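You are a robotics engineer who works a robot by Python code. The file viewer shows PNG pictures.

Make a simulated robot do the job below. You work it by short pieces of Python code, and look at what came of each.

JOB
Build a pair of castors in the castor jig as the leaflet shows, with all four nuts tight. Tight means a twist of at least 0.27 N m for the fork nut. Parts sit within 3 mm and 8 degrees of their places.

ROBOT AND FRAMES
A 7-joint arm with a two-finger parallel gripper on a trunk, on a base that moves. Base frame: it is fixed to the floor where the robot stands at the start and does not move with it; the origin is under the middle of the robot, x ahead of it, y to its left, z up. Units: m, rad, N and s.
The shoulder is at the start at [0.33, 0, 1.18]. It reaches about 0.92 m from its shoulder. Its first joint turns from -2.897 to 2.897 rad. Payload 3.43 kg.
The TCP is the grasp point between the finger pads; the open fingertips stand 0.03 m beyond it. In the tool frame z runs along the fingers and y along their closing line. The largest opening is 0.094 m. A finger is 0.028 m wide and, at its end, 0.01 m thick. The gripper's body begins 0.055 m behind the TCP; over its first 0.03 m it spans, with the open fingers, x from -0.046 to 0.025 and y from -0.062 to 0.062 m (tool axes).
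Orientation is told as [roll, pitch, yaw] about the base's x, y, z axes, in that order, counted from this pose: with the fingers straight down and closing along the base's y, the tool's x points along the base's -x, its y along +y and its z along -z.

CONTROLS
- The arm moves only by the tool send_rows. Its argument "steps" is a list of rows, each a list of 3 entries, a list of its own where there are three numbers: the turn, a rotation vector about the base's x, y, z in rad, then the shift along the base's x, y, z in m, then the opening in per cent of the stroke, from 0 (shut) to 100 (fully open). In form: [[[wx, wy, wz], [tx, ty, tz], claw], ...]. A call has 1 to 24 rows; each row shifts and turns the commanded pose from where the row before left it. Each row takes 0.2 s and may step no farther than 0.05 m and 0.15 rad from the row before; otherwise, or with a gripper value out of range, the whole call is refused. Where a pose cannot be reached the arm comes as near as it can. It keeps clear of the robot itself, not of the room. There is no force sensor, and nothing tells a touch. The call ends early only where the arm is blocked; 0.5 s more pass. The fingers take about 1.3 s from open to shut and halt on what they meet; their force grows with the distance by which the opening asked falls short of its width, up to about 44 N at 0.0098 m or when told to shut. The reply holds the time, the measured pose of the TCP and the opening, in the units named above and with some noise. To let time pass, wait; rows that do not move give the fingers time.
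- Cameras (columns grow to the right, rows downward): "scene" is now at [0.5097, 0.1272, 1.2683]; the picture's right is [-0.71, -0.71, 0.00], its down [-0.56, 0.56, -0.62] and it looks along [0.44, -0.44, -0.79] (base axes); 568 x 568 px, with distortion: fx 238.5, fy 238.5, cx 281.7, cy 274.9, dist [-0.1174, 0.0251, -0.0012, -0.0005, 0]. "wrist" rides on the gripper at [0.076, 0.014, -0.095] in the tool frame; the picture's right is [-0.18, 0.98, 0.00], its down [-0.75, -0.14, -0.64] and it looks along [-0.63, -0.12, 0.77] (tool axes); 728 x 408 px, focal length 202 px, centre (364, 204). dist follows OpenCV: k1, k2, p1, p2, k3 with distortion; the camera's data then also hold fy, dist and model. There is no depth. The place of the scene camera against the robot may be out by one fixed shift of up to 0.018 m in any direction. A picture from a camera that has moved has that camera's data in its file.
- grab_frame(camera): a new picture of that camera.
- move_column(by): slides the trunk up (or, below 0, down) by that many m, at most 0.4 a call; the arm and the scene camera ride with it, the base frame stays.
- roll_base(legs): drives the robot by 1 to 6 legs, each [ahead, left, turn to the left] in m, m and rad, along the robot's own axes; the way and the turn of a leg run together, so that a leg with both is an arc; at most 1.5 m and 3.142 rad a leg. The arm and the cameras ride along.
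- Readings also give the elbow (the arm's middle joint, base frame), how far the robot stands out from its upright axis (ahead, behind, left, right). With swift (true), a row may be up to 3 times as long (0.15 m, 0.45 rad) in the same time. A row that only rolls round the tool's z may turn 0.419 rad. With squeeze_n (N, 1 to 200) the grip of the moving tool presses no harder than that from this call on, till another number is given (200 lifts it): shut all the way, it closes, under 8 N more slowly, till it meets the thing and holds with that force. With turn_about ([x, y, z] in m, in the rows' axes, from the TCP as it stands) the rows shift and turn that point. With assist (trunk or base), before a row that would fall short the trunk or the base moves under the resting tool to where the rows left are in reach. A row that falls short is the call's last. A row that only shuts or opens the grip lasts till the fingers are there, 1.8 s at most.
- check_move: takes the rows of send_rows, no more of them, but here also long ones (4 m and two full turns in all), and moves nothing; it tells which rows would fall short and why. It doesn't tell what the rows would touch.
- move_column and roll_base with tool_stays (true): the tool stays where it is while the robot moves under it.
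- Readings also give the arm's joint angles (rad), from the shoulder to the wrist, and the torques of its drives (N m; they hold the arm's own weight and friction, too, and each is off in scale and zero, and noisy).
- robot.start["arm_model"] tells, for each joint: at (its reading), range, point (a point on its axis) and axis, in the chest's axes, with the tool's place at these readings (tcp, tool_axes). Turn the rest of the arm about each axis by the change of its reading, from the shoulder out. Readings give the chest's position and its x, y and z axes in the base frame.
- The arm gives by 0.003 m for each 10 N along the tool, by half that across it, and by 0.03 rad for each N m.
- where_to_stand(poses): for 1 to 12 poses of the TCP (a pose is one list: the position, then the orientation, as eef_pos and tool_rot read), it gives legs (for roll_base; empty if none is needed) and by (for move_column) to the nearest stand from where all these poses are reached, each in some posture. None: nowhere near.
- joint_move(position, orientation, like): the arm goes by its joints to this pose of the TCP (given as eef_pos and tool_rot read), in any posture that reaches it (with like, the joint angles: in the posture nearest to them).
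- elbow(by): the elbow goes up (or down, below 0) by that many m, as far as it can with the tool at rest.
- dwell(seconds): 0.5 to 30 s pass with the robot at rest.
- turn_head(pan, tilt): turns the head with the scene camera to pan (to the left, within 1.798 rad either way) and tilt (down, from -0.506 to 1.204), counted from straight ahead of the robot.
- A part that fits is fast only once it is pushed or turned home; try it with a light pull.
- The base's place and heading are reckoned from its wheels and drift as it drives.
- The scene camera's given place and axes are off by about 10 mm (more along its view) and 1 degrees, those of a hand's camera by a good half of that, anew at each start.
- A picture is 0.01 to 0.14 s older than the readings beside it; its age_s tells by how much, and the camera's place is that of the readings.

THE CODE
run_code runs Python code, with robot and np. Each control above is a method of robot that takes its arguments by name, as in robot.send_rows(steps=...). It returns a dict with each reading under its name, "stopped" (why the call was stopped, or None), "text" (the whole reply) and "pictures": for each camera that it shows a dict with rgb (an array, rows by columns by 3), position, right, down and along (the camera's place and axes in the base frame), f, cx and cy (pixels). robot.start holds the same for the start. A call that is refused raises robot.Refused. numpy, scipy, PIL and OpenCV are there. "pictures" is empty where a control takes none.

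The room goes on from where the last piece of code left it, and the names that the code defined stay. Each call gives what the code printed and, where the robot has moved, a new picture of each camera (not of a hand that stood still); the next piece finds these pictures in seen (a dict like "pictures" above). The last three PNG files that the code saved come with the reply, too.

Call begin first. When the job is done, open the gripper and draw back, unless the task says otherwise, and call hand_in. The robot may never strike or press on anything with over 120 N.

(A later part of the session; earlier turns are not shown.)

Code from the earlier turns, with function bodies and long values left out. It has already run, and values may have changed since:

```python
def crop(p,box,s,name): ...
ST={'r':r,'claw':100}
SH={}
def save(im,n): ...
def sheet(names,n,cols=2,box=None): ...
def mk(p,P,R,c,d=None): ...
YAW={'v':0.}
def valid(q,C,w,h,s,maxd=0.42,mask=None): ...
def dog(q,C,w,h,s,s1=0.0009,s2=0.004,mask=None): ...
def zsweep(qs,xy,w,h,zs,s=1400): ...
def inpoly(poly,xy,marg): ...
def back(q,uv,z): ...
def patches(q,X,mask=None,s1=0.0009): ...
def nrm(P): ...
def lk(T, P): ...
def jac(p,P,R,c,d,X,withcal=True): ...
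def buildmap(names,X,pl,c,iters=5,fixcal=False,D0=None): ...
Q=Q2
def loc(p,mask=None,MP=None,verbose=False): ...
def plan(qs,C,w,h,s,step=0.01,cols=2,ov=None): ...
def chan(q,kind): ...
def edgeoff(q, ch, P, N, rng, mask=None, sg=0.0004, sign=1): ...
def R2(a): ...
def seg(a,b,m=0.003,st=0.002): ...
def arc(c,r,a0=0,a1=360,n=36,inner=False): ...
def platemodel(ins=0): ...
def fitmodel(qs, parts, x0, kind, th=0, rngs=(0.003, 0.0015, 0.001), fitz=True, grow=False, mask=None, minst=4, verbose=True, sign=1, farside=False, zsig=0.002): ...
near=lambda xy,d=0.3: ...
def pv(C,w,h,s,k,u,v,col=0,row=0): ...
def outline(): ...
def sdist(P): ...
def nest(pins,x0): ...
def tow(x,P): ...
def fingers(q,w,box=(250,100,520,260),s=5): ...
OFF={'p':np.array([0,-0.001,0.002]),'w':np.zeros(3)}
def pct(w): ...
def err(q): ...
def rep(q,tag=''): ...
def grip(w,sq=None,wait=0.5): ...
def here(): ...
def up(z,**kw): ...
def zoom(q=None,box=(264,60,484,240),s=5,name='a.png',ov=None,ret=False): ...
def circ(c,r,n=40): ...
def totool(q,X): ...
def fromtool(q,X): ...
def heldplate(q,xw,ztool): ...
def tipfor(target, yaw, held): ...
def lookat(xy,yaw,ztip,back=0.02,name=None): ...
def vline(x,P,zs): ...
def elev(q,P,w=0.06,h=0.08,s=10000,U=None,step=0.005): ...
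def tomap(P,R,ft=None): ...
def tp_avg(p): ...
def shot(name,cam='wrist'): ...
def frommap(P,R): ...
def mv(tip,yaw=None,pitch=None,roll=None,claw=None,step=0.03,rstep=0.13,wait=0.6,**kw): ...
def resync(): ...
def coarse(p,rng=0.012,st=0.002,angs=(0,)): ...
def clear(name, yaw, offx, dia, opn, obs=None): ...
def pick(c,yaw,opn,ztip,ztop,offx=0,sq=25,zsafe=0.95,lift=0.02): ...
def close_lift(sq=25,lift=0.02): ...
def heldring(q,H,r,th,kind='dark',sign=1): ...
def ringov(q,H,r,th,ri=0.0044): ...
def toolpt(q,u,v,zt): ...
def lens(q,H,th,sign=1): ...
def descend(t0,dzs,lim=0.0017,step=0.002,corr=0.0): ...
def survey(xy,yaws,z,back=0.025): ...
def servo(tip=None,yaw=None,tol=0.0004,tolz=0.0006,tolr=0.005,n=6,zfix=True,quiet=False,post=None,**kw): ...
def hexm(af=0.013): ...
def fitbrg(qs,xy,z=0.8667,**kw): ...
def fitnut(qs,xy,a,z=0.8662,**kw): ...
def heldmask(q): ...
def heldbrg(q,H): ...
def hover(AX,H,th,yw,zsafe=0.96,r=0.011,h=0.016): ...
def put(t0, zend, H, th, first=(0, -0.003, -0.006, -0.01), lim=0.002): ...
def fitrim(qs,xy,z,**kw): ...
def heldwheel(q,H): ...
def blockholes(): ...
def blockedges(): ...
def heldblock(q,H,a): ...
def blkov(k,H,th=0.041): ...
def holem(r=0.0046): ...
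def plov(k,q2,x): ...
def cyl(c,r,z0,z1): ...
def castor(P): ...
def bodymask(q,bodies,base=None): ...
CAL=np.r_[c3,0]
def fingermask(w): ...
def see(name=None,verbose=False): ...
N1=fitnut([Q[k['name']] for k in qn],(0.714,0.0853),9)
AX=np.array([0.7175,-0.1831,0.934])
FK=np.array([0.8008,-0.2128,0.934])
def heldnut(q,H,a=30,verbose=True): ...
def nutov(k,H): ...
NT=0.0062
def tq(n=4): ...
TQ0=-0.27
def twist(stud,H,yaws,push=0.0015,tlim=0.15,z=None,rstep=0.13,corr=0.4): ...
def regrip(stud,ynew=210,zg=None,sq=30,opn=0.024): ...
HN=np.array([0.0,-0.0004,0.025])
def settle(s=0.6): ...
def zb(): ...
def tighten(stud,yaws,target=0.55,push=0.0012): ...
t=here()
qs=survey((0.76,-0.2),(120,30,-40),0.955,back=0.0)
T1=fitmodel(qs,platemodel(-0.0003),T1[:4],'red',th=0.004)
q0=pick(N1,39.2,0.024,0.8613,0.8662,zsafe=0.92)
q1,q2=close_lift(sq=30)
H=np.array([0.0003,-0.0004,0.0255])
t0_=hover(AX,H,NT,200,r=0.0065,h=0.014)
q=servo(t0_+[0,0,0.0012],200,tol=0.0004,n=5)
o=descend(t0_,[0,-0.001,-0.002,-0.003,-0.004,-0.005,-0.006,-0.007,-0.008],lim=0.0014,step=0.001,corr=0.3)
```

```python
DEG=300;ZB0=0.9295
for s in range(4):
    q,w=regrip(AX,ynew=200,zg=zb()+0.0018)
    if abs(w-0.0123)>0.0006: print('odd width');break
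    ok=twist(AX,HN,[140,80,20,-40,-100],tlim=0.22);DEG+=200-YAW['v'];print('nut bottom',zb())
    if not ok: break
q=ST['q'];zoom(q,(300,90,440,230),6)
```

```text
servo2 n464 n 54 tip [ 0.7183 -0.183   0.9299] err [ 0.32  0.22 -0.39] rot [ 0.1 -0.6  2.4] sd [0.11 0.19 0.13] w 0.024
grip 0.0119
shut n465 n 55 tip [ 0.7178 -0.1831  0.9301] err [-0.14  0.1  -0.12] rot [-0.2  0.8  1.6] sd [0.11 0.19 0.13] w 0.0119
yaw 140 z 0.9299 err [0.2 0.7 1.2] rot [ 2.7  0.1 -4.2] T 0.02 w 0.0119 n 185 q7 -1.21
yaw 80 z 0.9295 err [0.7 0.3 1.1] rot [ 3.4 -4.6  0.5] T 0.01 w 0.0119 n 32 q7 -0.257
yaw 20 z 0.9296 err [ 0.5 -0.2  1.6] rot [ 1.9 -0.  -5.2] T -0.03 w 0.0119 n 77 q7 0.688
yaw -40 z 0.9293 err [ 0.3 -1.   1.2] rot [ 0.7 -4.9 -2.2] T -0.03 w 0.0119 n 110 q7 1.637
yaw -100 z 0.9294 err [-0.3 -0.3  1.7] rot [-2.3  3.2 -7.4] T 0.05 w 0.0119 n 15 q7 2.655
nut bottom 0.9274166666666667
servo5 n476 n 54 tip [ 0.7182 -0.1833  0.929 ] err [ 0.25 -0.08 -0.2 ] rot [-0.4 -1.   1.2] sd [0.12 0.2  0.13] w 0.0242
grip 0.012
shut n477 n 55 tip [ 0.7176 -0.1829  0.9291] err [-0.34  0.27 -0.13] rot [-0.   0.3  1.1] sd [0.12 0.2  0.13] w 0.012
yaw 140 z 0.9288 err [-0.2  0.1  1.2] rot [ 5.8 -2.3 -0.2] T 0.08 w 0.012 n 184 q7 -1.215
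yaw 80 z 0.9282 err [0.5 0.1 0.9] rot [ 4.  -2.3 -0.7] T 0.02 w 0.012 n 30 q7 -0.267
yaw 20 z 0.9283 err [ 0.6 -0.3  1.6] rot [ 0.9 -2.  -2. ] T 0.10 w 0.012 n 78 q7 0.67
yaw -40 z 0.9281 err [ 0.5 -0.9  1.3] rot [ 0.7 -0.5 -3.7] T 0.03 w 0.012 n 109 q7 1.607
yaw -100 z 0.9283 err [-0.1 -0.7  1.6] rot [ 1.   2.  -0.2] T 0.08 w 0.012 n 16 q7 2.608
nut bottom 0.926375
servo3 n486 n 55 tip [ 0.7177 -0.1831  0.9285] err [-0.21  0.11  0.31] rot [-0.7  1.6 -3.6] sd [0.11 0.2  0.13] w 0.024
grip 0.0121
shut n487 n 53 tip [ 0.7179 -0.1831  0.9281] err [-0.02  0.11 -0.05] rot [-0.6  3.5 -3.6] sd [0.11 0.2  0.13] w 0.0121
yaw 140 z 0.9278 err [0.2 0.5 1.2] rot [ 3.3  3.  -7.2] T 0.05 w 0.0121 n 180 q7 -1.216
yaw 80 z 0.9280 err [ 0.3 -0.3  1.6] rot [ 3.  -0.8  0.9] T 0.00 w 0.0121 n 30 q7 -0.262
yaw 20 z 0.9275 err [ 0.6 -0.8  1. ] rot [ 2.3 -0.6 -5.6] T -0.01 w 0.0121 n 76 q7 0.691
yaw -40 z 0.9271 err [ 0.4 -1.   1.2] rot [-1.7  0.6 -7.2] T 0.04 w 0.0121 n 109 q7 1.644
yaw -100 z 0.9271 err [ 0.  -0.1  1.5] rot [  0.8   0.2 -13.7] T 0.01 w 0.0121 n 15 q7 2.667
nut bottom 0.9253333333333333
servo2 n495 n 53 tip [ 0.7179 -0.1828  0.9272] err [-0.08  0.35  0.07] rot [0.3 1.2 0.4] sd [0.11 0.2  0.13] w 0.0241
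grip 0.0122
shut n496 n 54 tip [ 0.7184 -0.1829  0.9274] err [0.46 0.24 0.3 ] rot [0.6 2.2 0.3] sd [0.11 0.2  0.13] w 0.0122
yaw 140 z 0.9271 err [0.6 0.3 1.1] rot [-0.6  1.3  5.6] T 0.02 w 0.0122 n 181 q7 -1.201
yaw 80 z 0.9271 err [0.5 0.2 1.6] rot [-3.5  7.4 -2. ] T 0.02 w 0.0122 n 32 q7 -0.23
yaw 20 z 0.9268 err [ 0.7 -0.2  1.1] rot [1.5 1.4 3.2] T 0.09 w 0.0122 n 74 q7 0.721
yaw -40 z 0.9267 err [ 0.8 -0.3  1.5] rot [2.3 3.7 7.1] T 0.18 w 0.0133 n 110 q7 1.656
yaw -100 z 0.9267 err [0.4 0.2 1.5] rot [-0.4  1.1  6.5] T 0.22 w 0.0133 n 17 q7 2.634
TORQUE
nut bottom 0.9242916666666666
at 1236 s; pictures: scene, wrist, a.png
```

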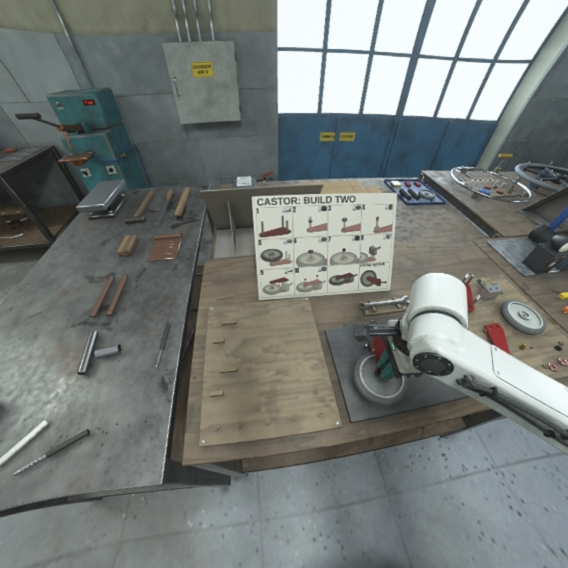

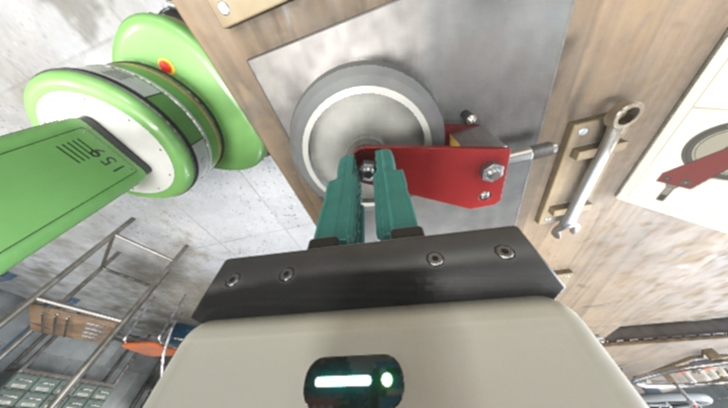

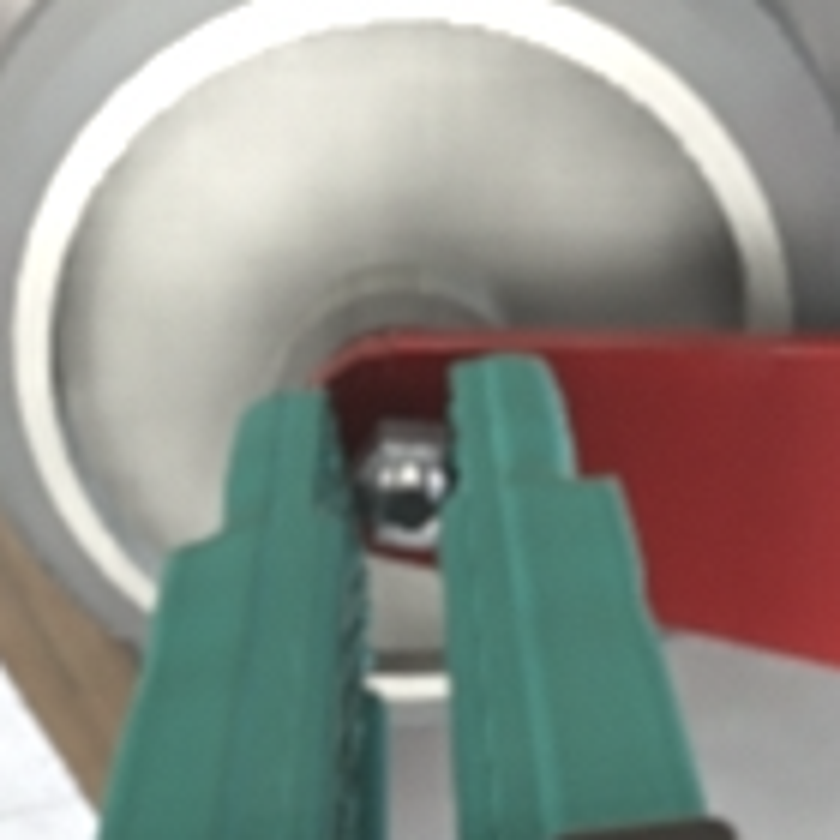

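```python
t=here();t[2]=0.9268;mv(t,-97,wait=0.5)
grip(0.024);up(0.97,step=0.01);grip(0.094)
print(ST['r']['chest position'])
def side(tgt,yv,ztip,dist=0.055,pitch=-50):
    dirv=np.array([np.cos(np.radians(yv)),np.sin(np.radians(yv)),0]);p=np.r_[tgt[:2],0]-dist*dirv
    up(max(here()[2],0.975),wait=0);mv(np.r_[p[:2],here()[2]],yv,wait=0);mv(here(),yv,pitch=pitch,wait=0)
    mv(np.r_[p[:2],ztip],step=0.02,wait=1.0);q=see();print('cam',q['position'],ST['r']['elbow'],ST['r']['joint angles']);return q
mv([0.76,-0.25,0.975],0,wait=0)
q=side((0.755,-0.2),68,0.915,dist=0.075,pitch=-50)
U=np.r_[(AX-FK)[:2],0];U/=np.linalg.norm(U)
save(elev(q,np.r_[(AX+FK)[:2]/2,0.905],0.16,0.085,11000,U),'a.png')
```

```text
grip 0.024
grip 0.0943
[0.3549, -0.1004, 1.3472]
cam [ 0.6637 -0.3987  0.9426] [0.3315, -0.4234, 1.1773] [1.752, 1.068, -1.864, 1.836, 1.829, -1.052, -1.271]
at 1253 s; pictures: scene, wrist, a.png
```

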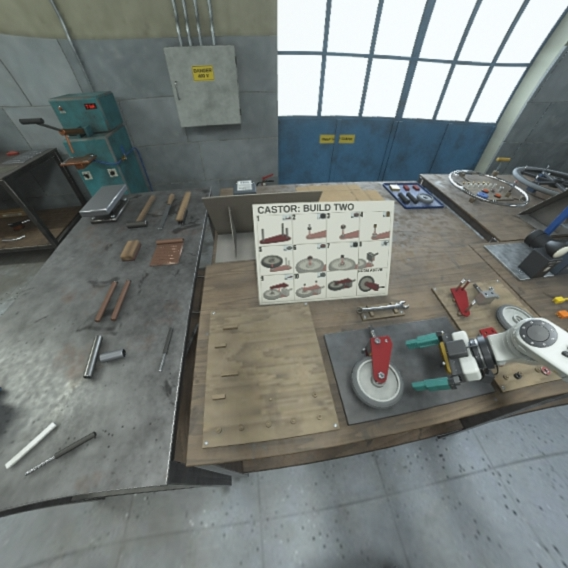

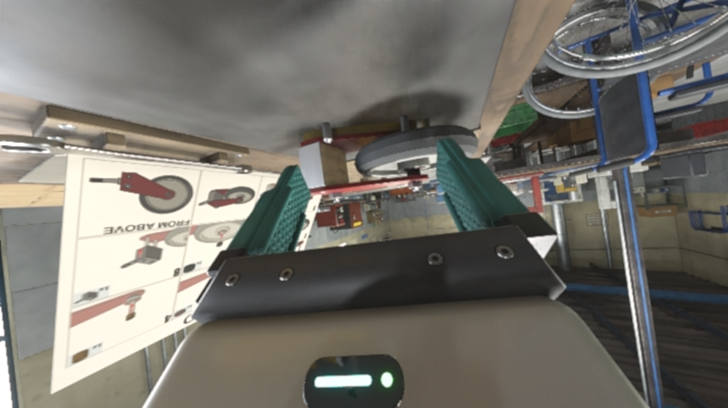

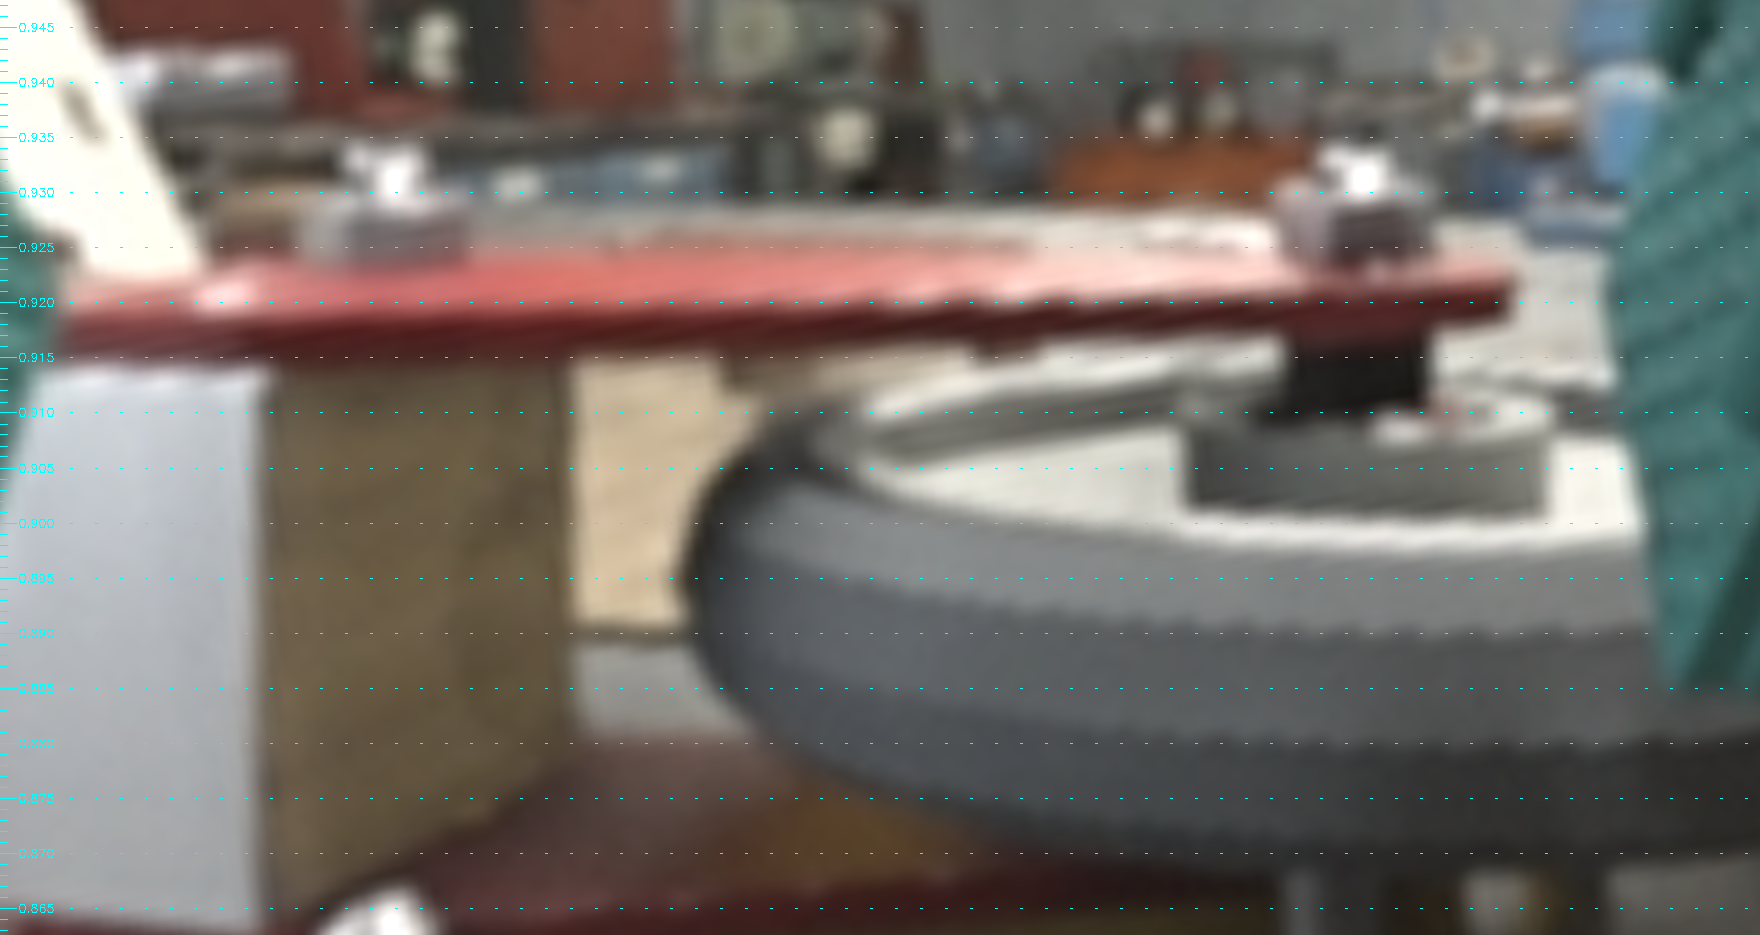

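```python
up(0.975,step=0.02);grip(0.0,sq=20)
mid=(AX+FK)/2;dirv=np.array([np.cos(np.radians(70)),np.sin(np.radians(70)),0])
mv(np.r_[(mid-0.0*dirv)[:2],0.975],70,pitch=-64,wait=0);print(ST['r']['elbow'],ST['r']['joint angles'])
mv(np.r_[mid[:2],0.947],step=0.01,wait=1.0);q=see();print(q['position'],ST['r']['elbow'])
save(elev(q,np.r_[mid[:2],0.92],0.13,0.04,14000,U),'a.png')
crop(q,(270,130,470,210),9,'b.png')
```

```text
grip 0.0
[0.3528, -0.4043, 1.1512] [1.703, 0.96, -1.761, 1.859, 1.976, -1.08, -1.285]
[ 0.6984 -0.3304  0.9384] [0.3557, -0.3944, 1.1416]
at 1264 s; pictures: scene, wrist, a.png, b.png
```

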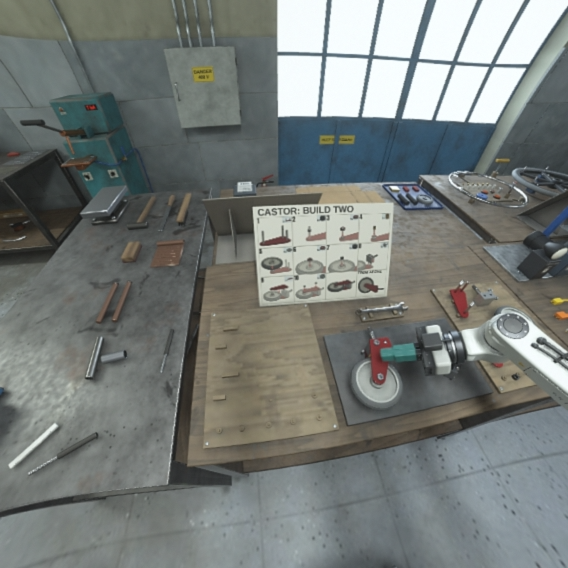

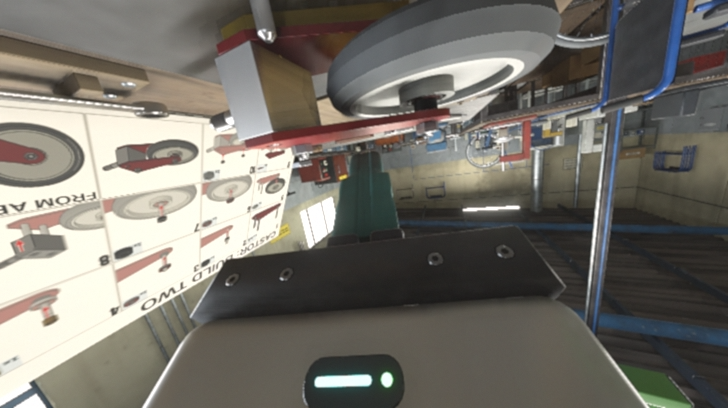

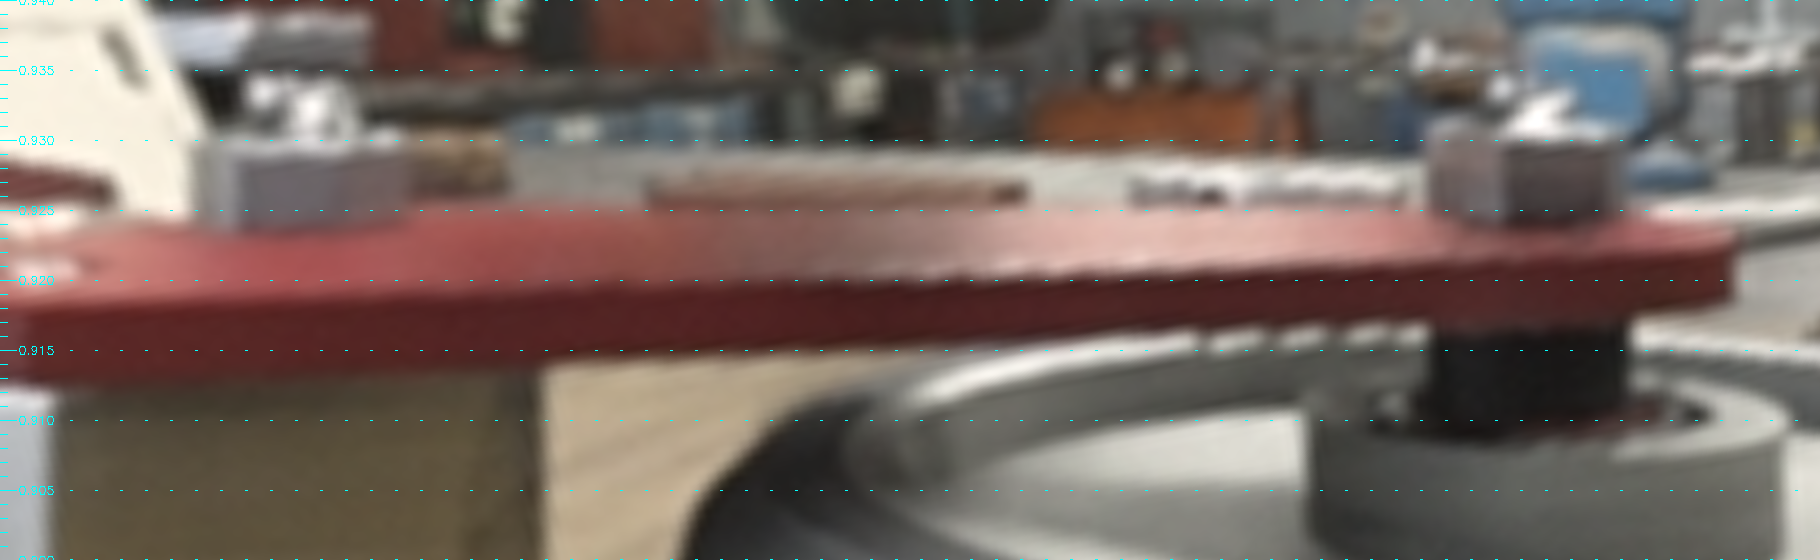

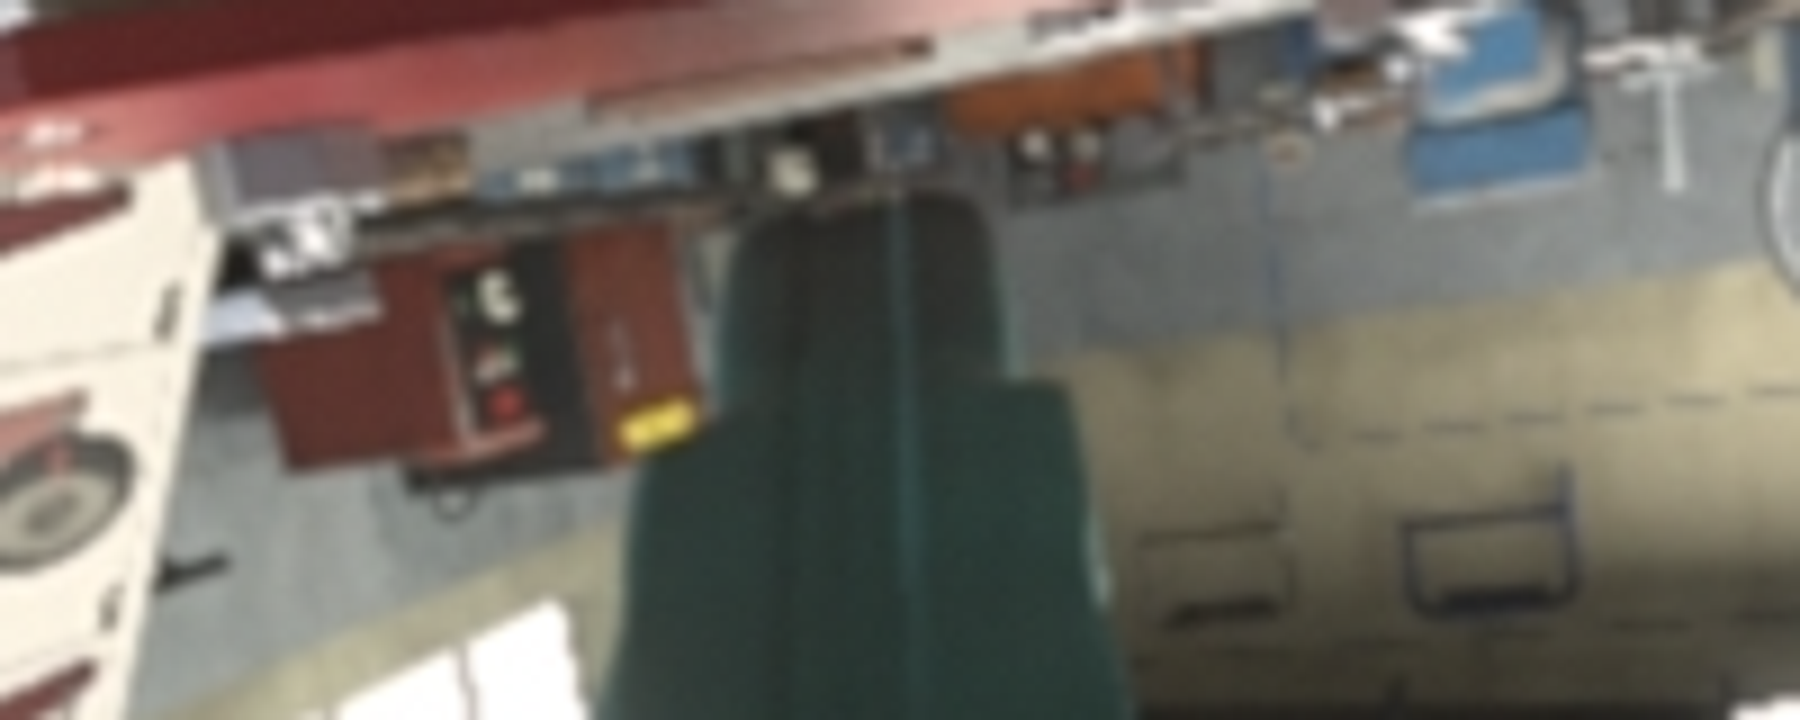

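```python
up(0.985,step=0.015);mv(here(),70,pitch=0,wait=0);grip(0.094,sq=200)
mv([0.92,-0.32,0.98],70,wait=0)
qsp=survey((0.93,-0.315),(90,20,-80),0.925,back=0.02)+survey((0.935,-0.26),(-80,0),0.91,back=0.03)+survey((0.925,-0.37),(0,90),0.91,back=0.03)
print(ST['r']['joint angles'],ST['r']['elbow'],ST['r']['chest position'])
for k,n in zip((0.87,),('a.png',)): save(plan(qsp[:3],[0.93,-0.315,0.875],0.22,0.07,7000,step=0.02,cols=1),n)
sheet([k['name'] for k in qsp],'b.png',box=(0,0,728,240))
```

```text
grip 0.0937
 n504 n 27 tip [ 0.9319 -0.2949  0.9269] err [1.9  0.06 1.92] rot [-0.9  2.4  0.7] sd [0.13 0.3  0.3 ] w 0.0937
 n505 n 63 tip [ 0.9502 -0.3075  0.9272] err [1.36 0.65 2.16] rot [-3.3  4.4 -0.1] sd [0.13 0.24 0.25] w 0.0937
 n506 n 26 tip [ 0.9335 -0.3345  0.9266] err [0.08 0.23 1.55] rot [0.3 0.3 4.1] sd [0.2  0.23 0.29] w 0.0937
 n507 n 11 tip [ 0.9409 -0.2889  0.913 ] err [0.72 0.69 2.97] rot [ 0.4 -0.2  4.4] sd [0.29 0.32 0.31] w 0.0937
 n508 n 62 tip [ 0.9661 -0.2607  0.9121] err [ 1.11 -0.72  2.08] rot [ 0.2  2.7 -5.3] sd [0.09 0.17 0.2 ] w 0.0937
 n509 n 36 tip [ 0.9568 -0.3701  0.9131] err [ 1.78 -0.07  3.13] rot [-0.7  2.7 -5.4] sd [0.14 0.3  0.3 ] w 0.0937
 n510 n 1 tip [ 0.9279 -0.3404  0.9126] err [ 2.9  -0.36  2.57] rot [-2.3 -2.3 -2.8] sd [0.51 0.48 0.47] w 0.0937
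[0.897, 1.328, -1.883, 1.213, 1.436, -1.197, -1.185] [0.605, -0.3589, 1.2732] [0.3544, -0.1013, 1.3717]
at 1292 s; pictures: scene, wrist, a.png, b.png
```

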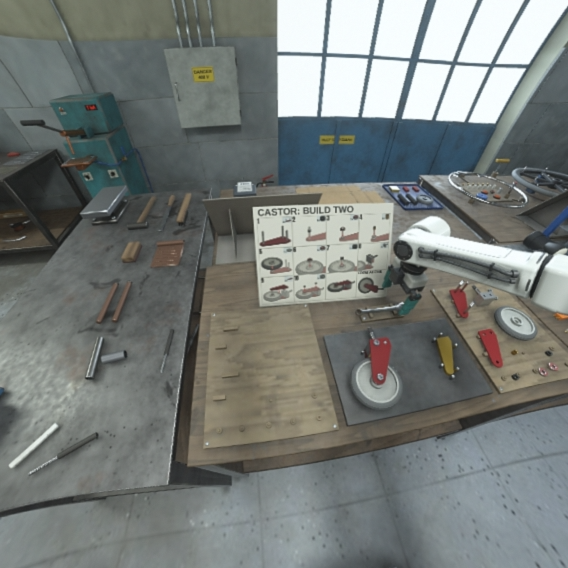

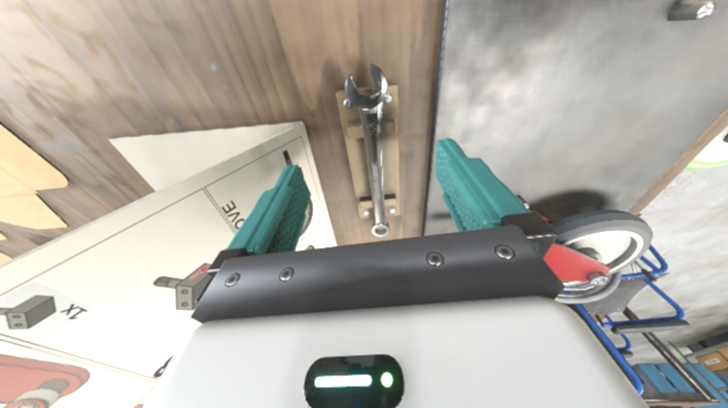

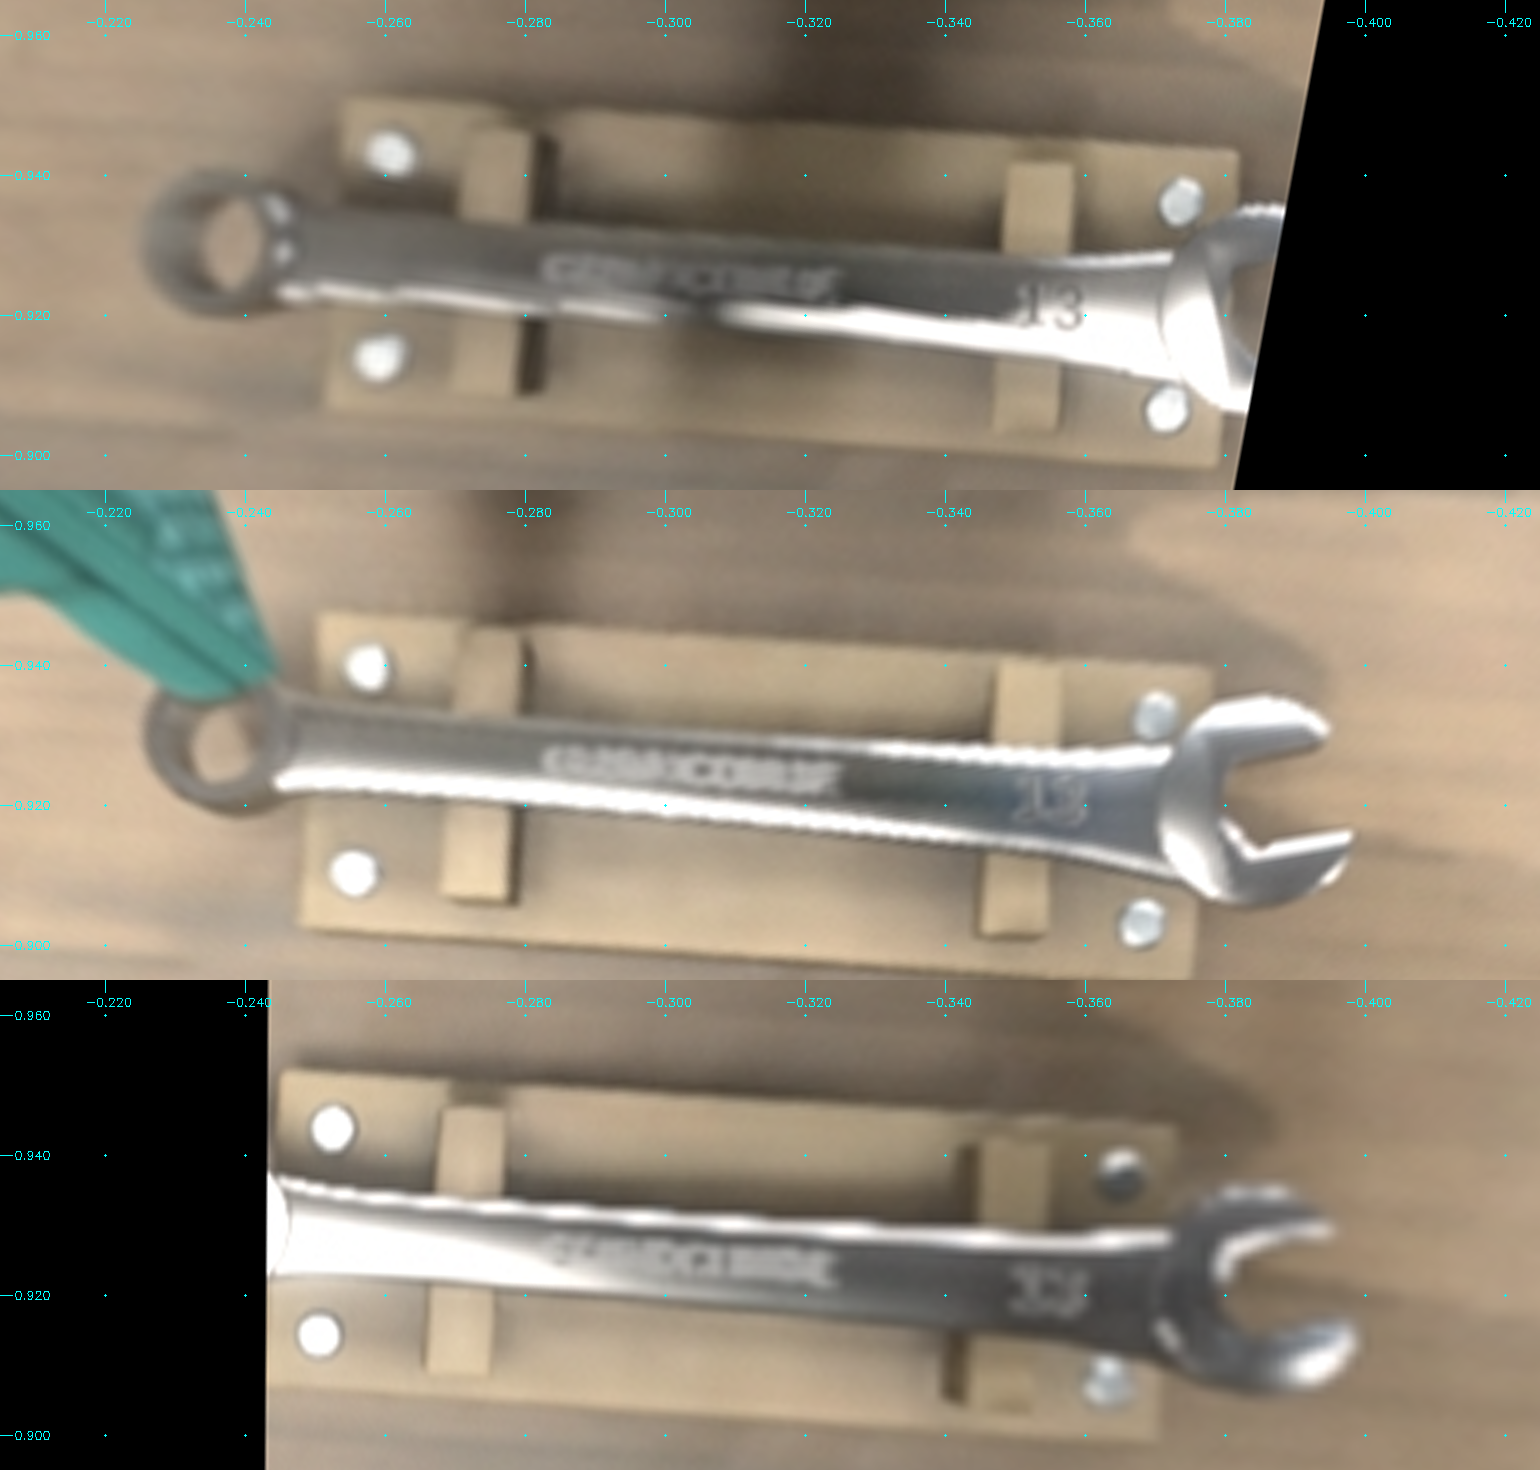

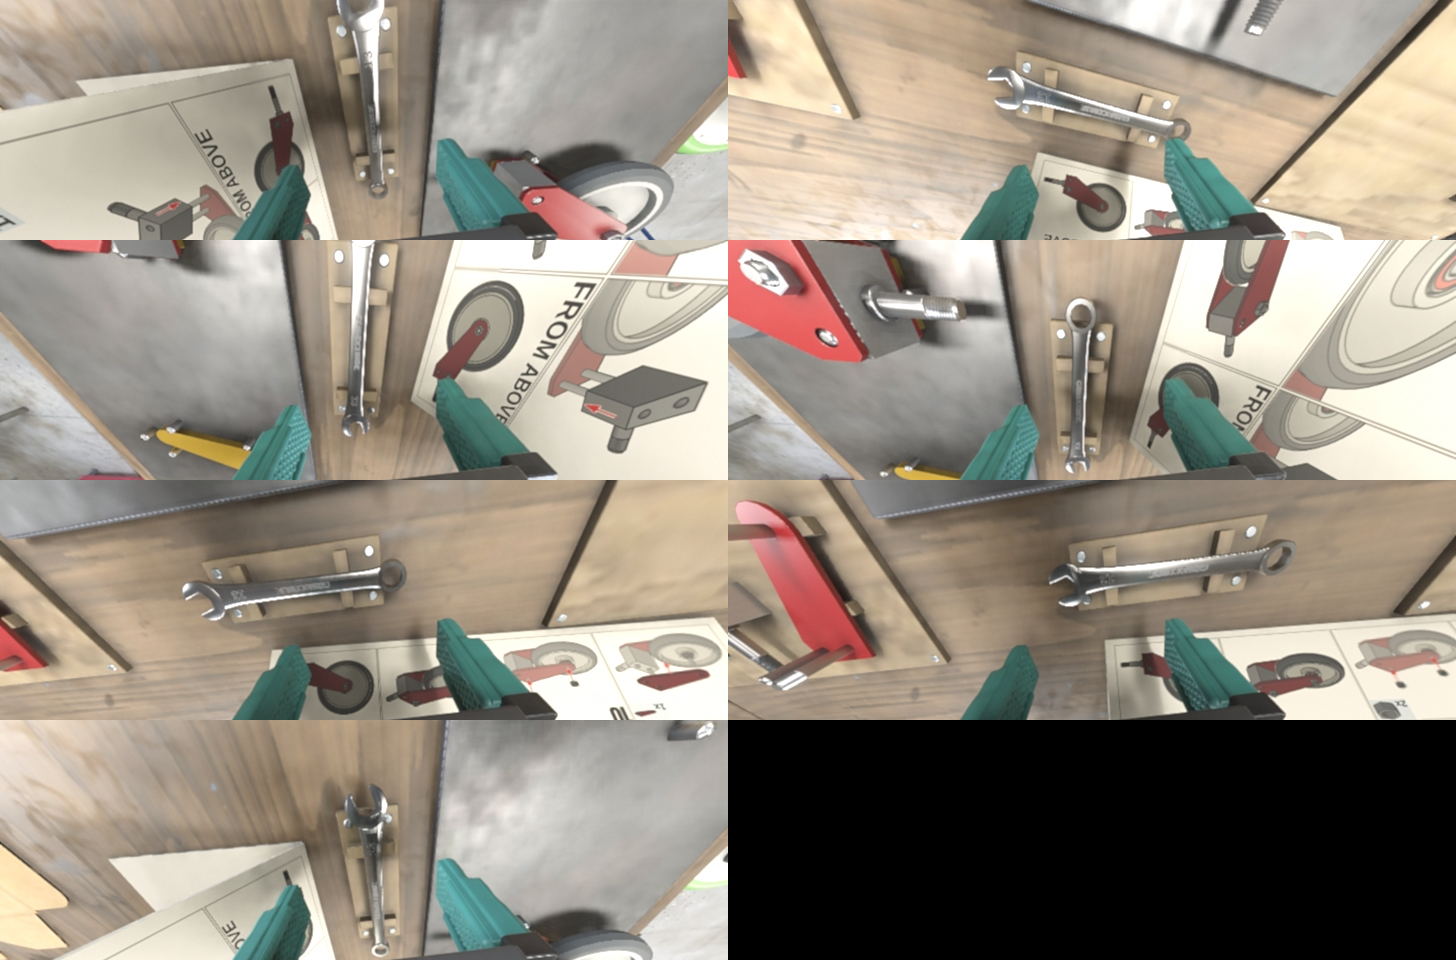

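```python
qs=[qsp[i] for i in (3,4,1,5)]
A_=plan(qs,[0.929,-0.238,0.877],0.04,0.04,11000,step=0.005,cols=4)
qs=[qsp[i] for i in (6,5,1,2)]
B_=plan(qs,[0.921,-0.385,0.875],0.04,0.04,11000,step=0.005,cols=4)
save(np.vstack([A_,B_]),'a.png')
Us=np.array([-0.054,-0.9985,0])
ks=[k for k in SH if k.startswith('n') and k in Q]+['leaf0','leaf1']
for k in ('leaf0','leaf1'): Q[k]=mk(SH[k],*tp_avg(SH[k]),CAL)
save(np.vstack([elev(Q[k],[0.925,-0.313,0.87],0.2,0.04,8000,Us) for k in (q['name'],'n119','n282')]),'b.png')
for k in (q['name'],'n119','n282'): print(Q[k]['position'])
```

```text
[ 0.6984 -0.3304  0.9384]
[ 0.8324 -0.0409  1.0085]
[ 0.7269 -0.2116  1.0286]
at 1292 s; pictures: a.png, b.png
```

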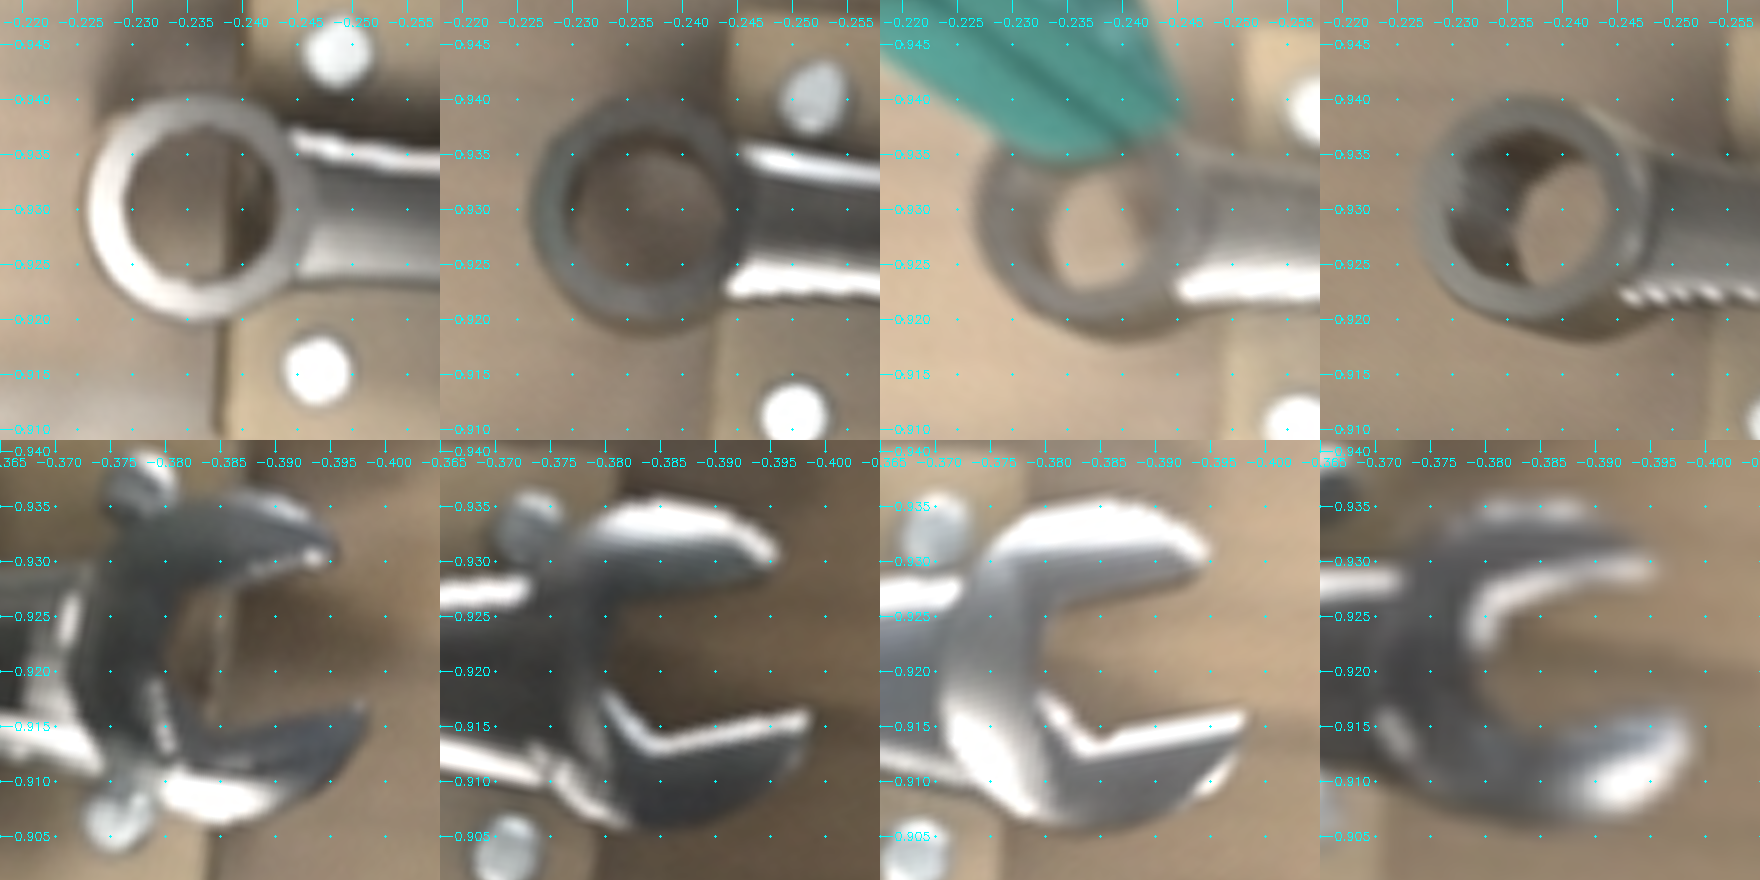

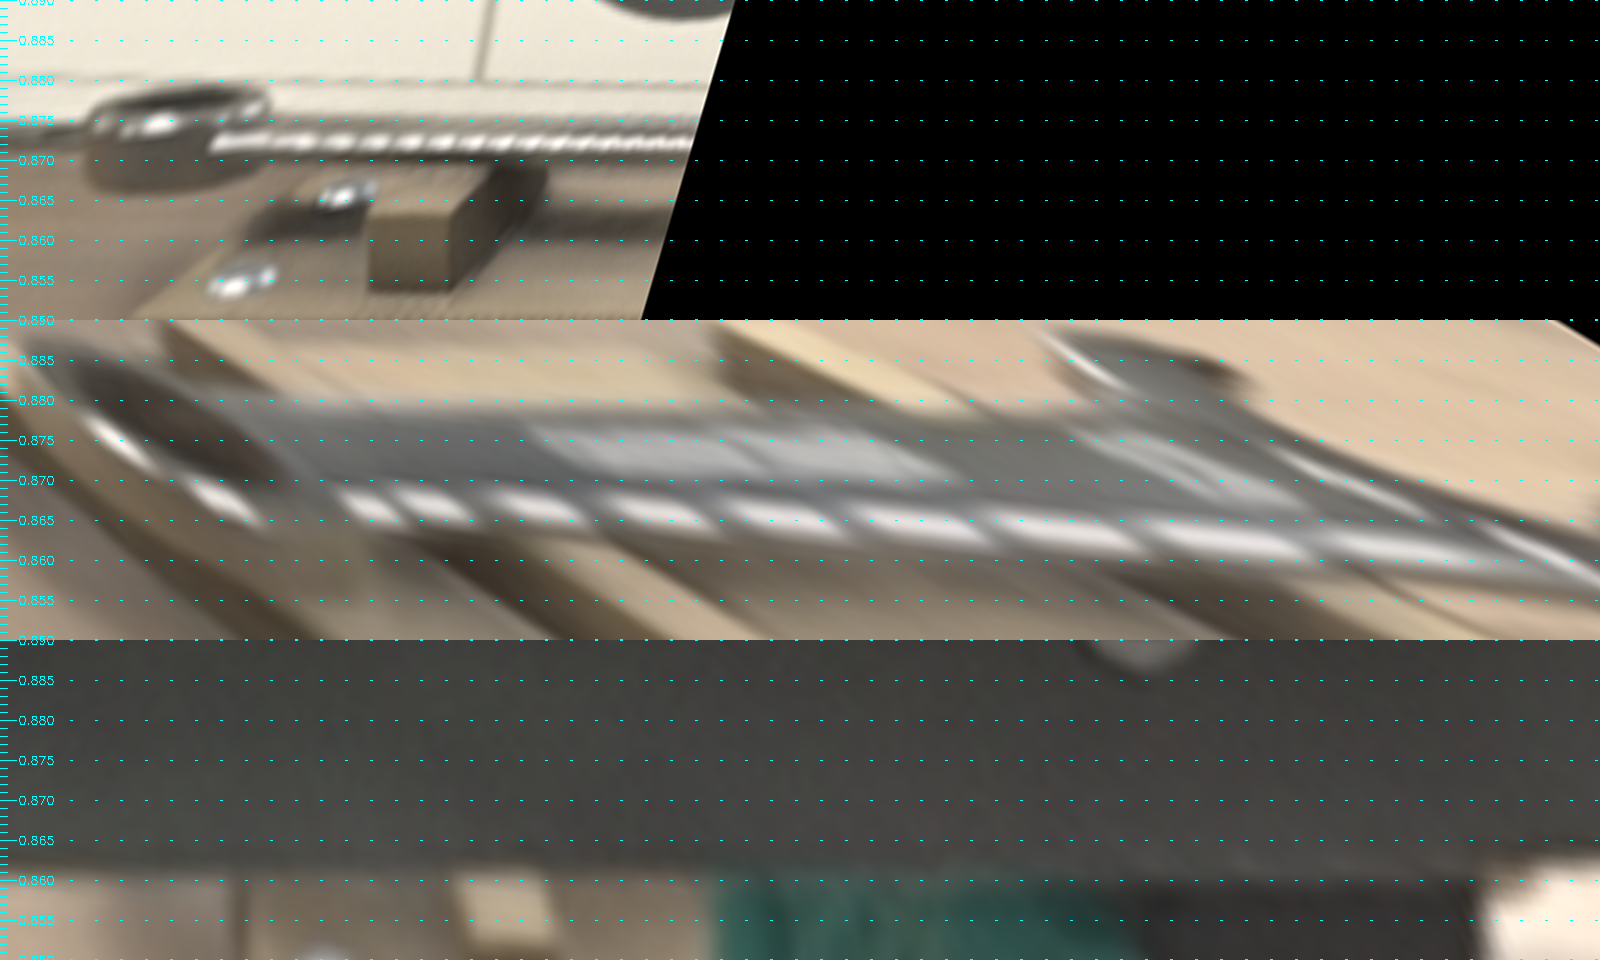

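```python
OFF['p']+=np.array([0.0015,0,0.0022])
SPG=np.array([0.9243,-0.324,0.874]);SPY=86.6
q0=pick(SPG,SPY,0.028,0.8668,0.875,zsafe=0.91)
SPTIP=q0['tip'].copy()
q1,q2=close_lift(sq=200,lift=0.02)
print(ST['r']['joint angles'])
save(np.hstack([zoom(k,(310,30,430,250),5,ret=True) for k in (q0,q1,q2)]),'a.png')
```

```text
servo1 n512 n 1 tip [ 0.9243 -0.324   0.8949] err [ 0.05  0.01 -0.13] rot [ 1.  -4.7 -2.8] sd [0.52 0.49 0.48] w 0.0273
servo3 n516 n 1 tip [ 0.9237 -0.3242  0.8783] err [-0.59 -0.21 -0.71] rot [ 0.2  2.1 -1.4] sd [0.52 0.48 0.45] w 0.0273
servo1 n518 n 0 tip [ 0.9243 -0.3238  0.8672] err [0.03 0.25 0.35] rot [-1.2  2.7 -2.7] sd [0.6 0.6 0.6] w 0.0273
grip 0.0131
shut n519 n 0 tip [ 0.9245 -0.3239  0.8667] err [ 0.23  0.14 -0.05] rot [-1.3  2.7 -2.8] sd [0.6 0.6 0.6] w 0.0131
lifted n520 n 1 tip [ 0.9246 -0.3223  0.8865] err [ 0.34  1.72 -0.27] rot [-0.7  2.7 -2.6] sd [0.52 0.5  0.48] w 0.0131
[0.869, 1.3, -1.915, 1.203, 1.426, -1.161, -1.1]
at 1308 s; pictures: scene, wrist, a.png
```

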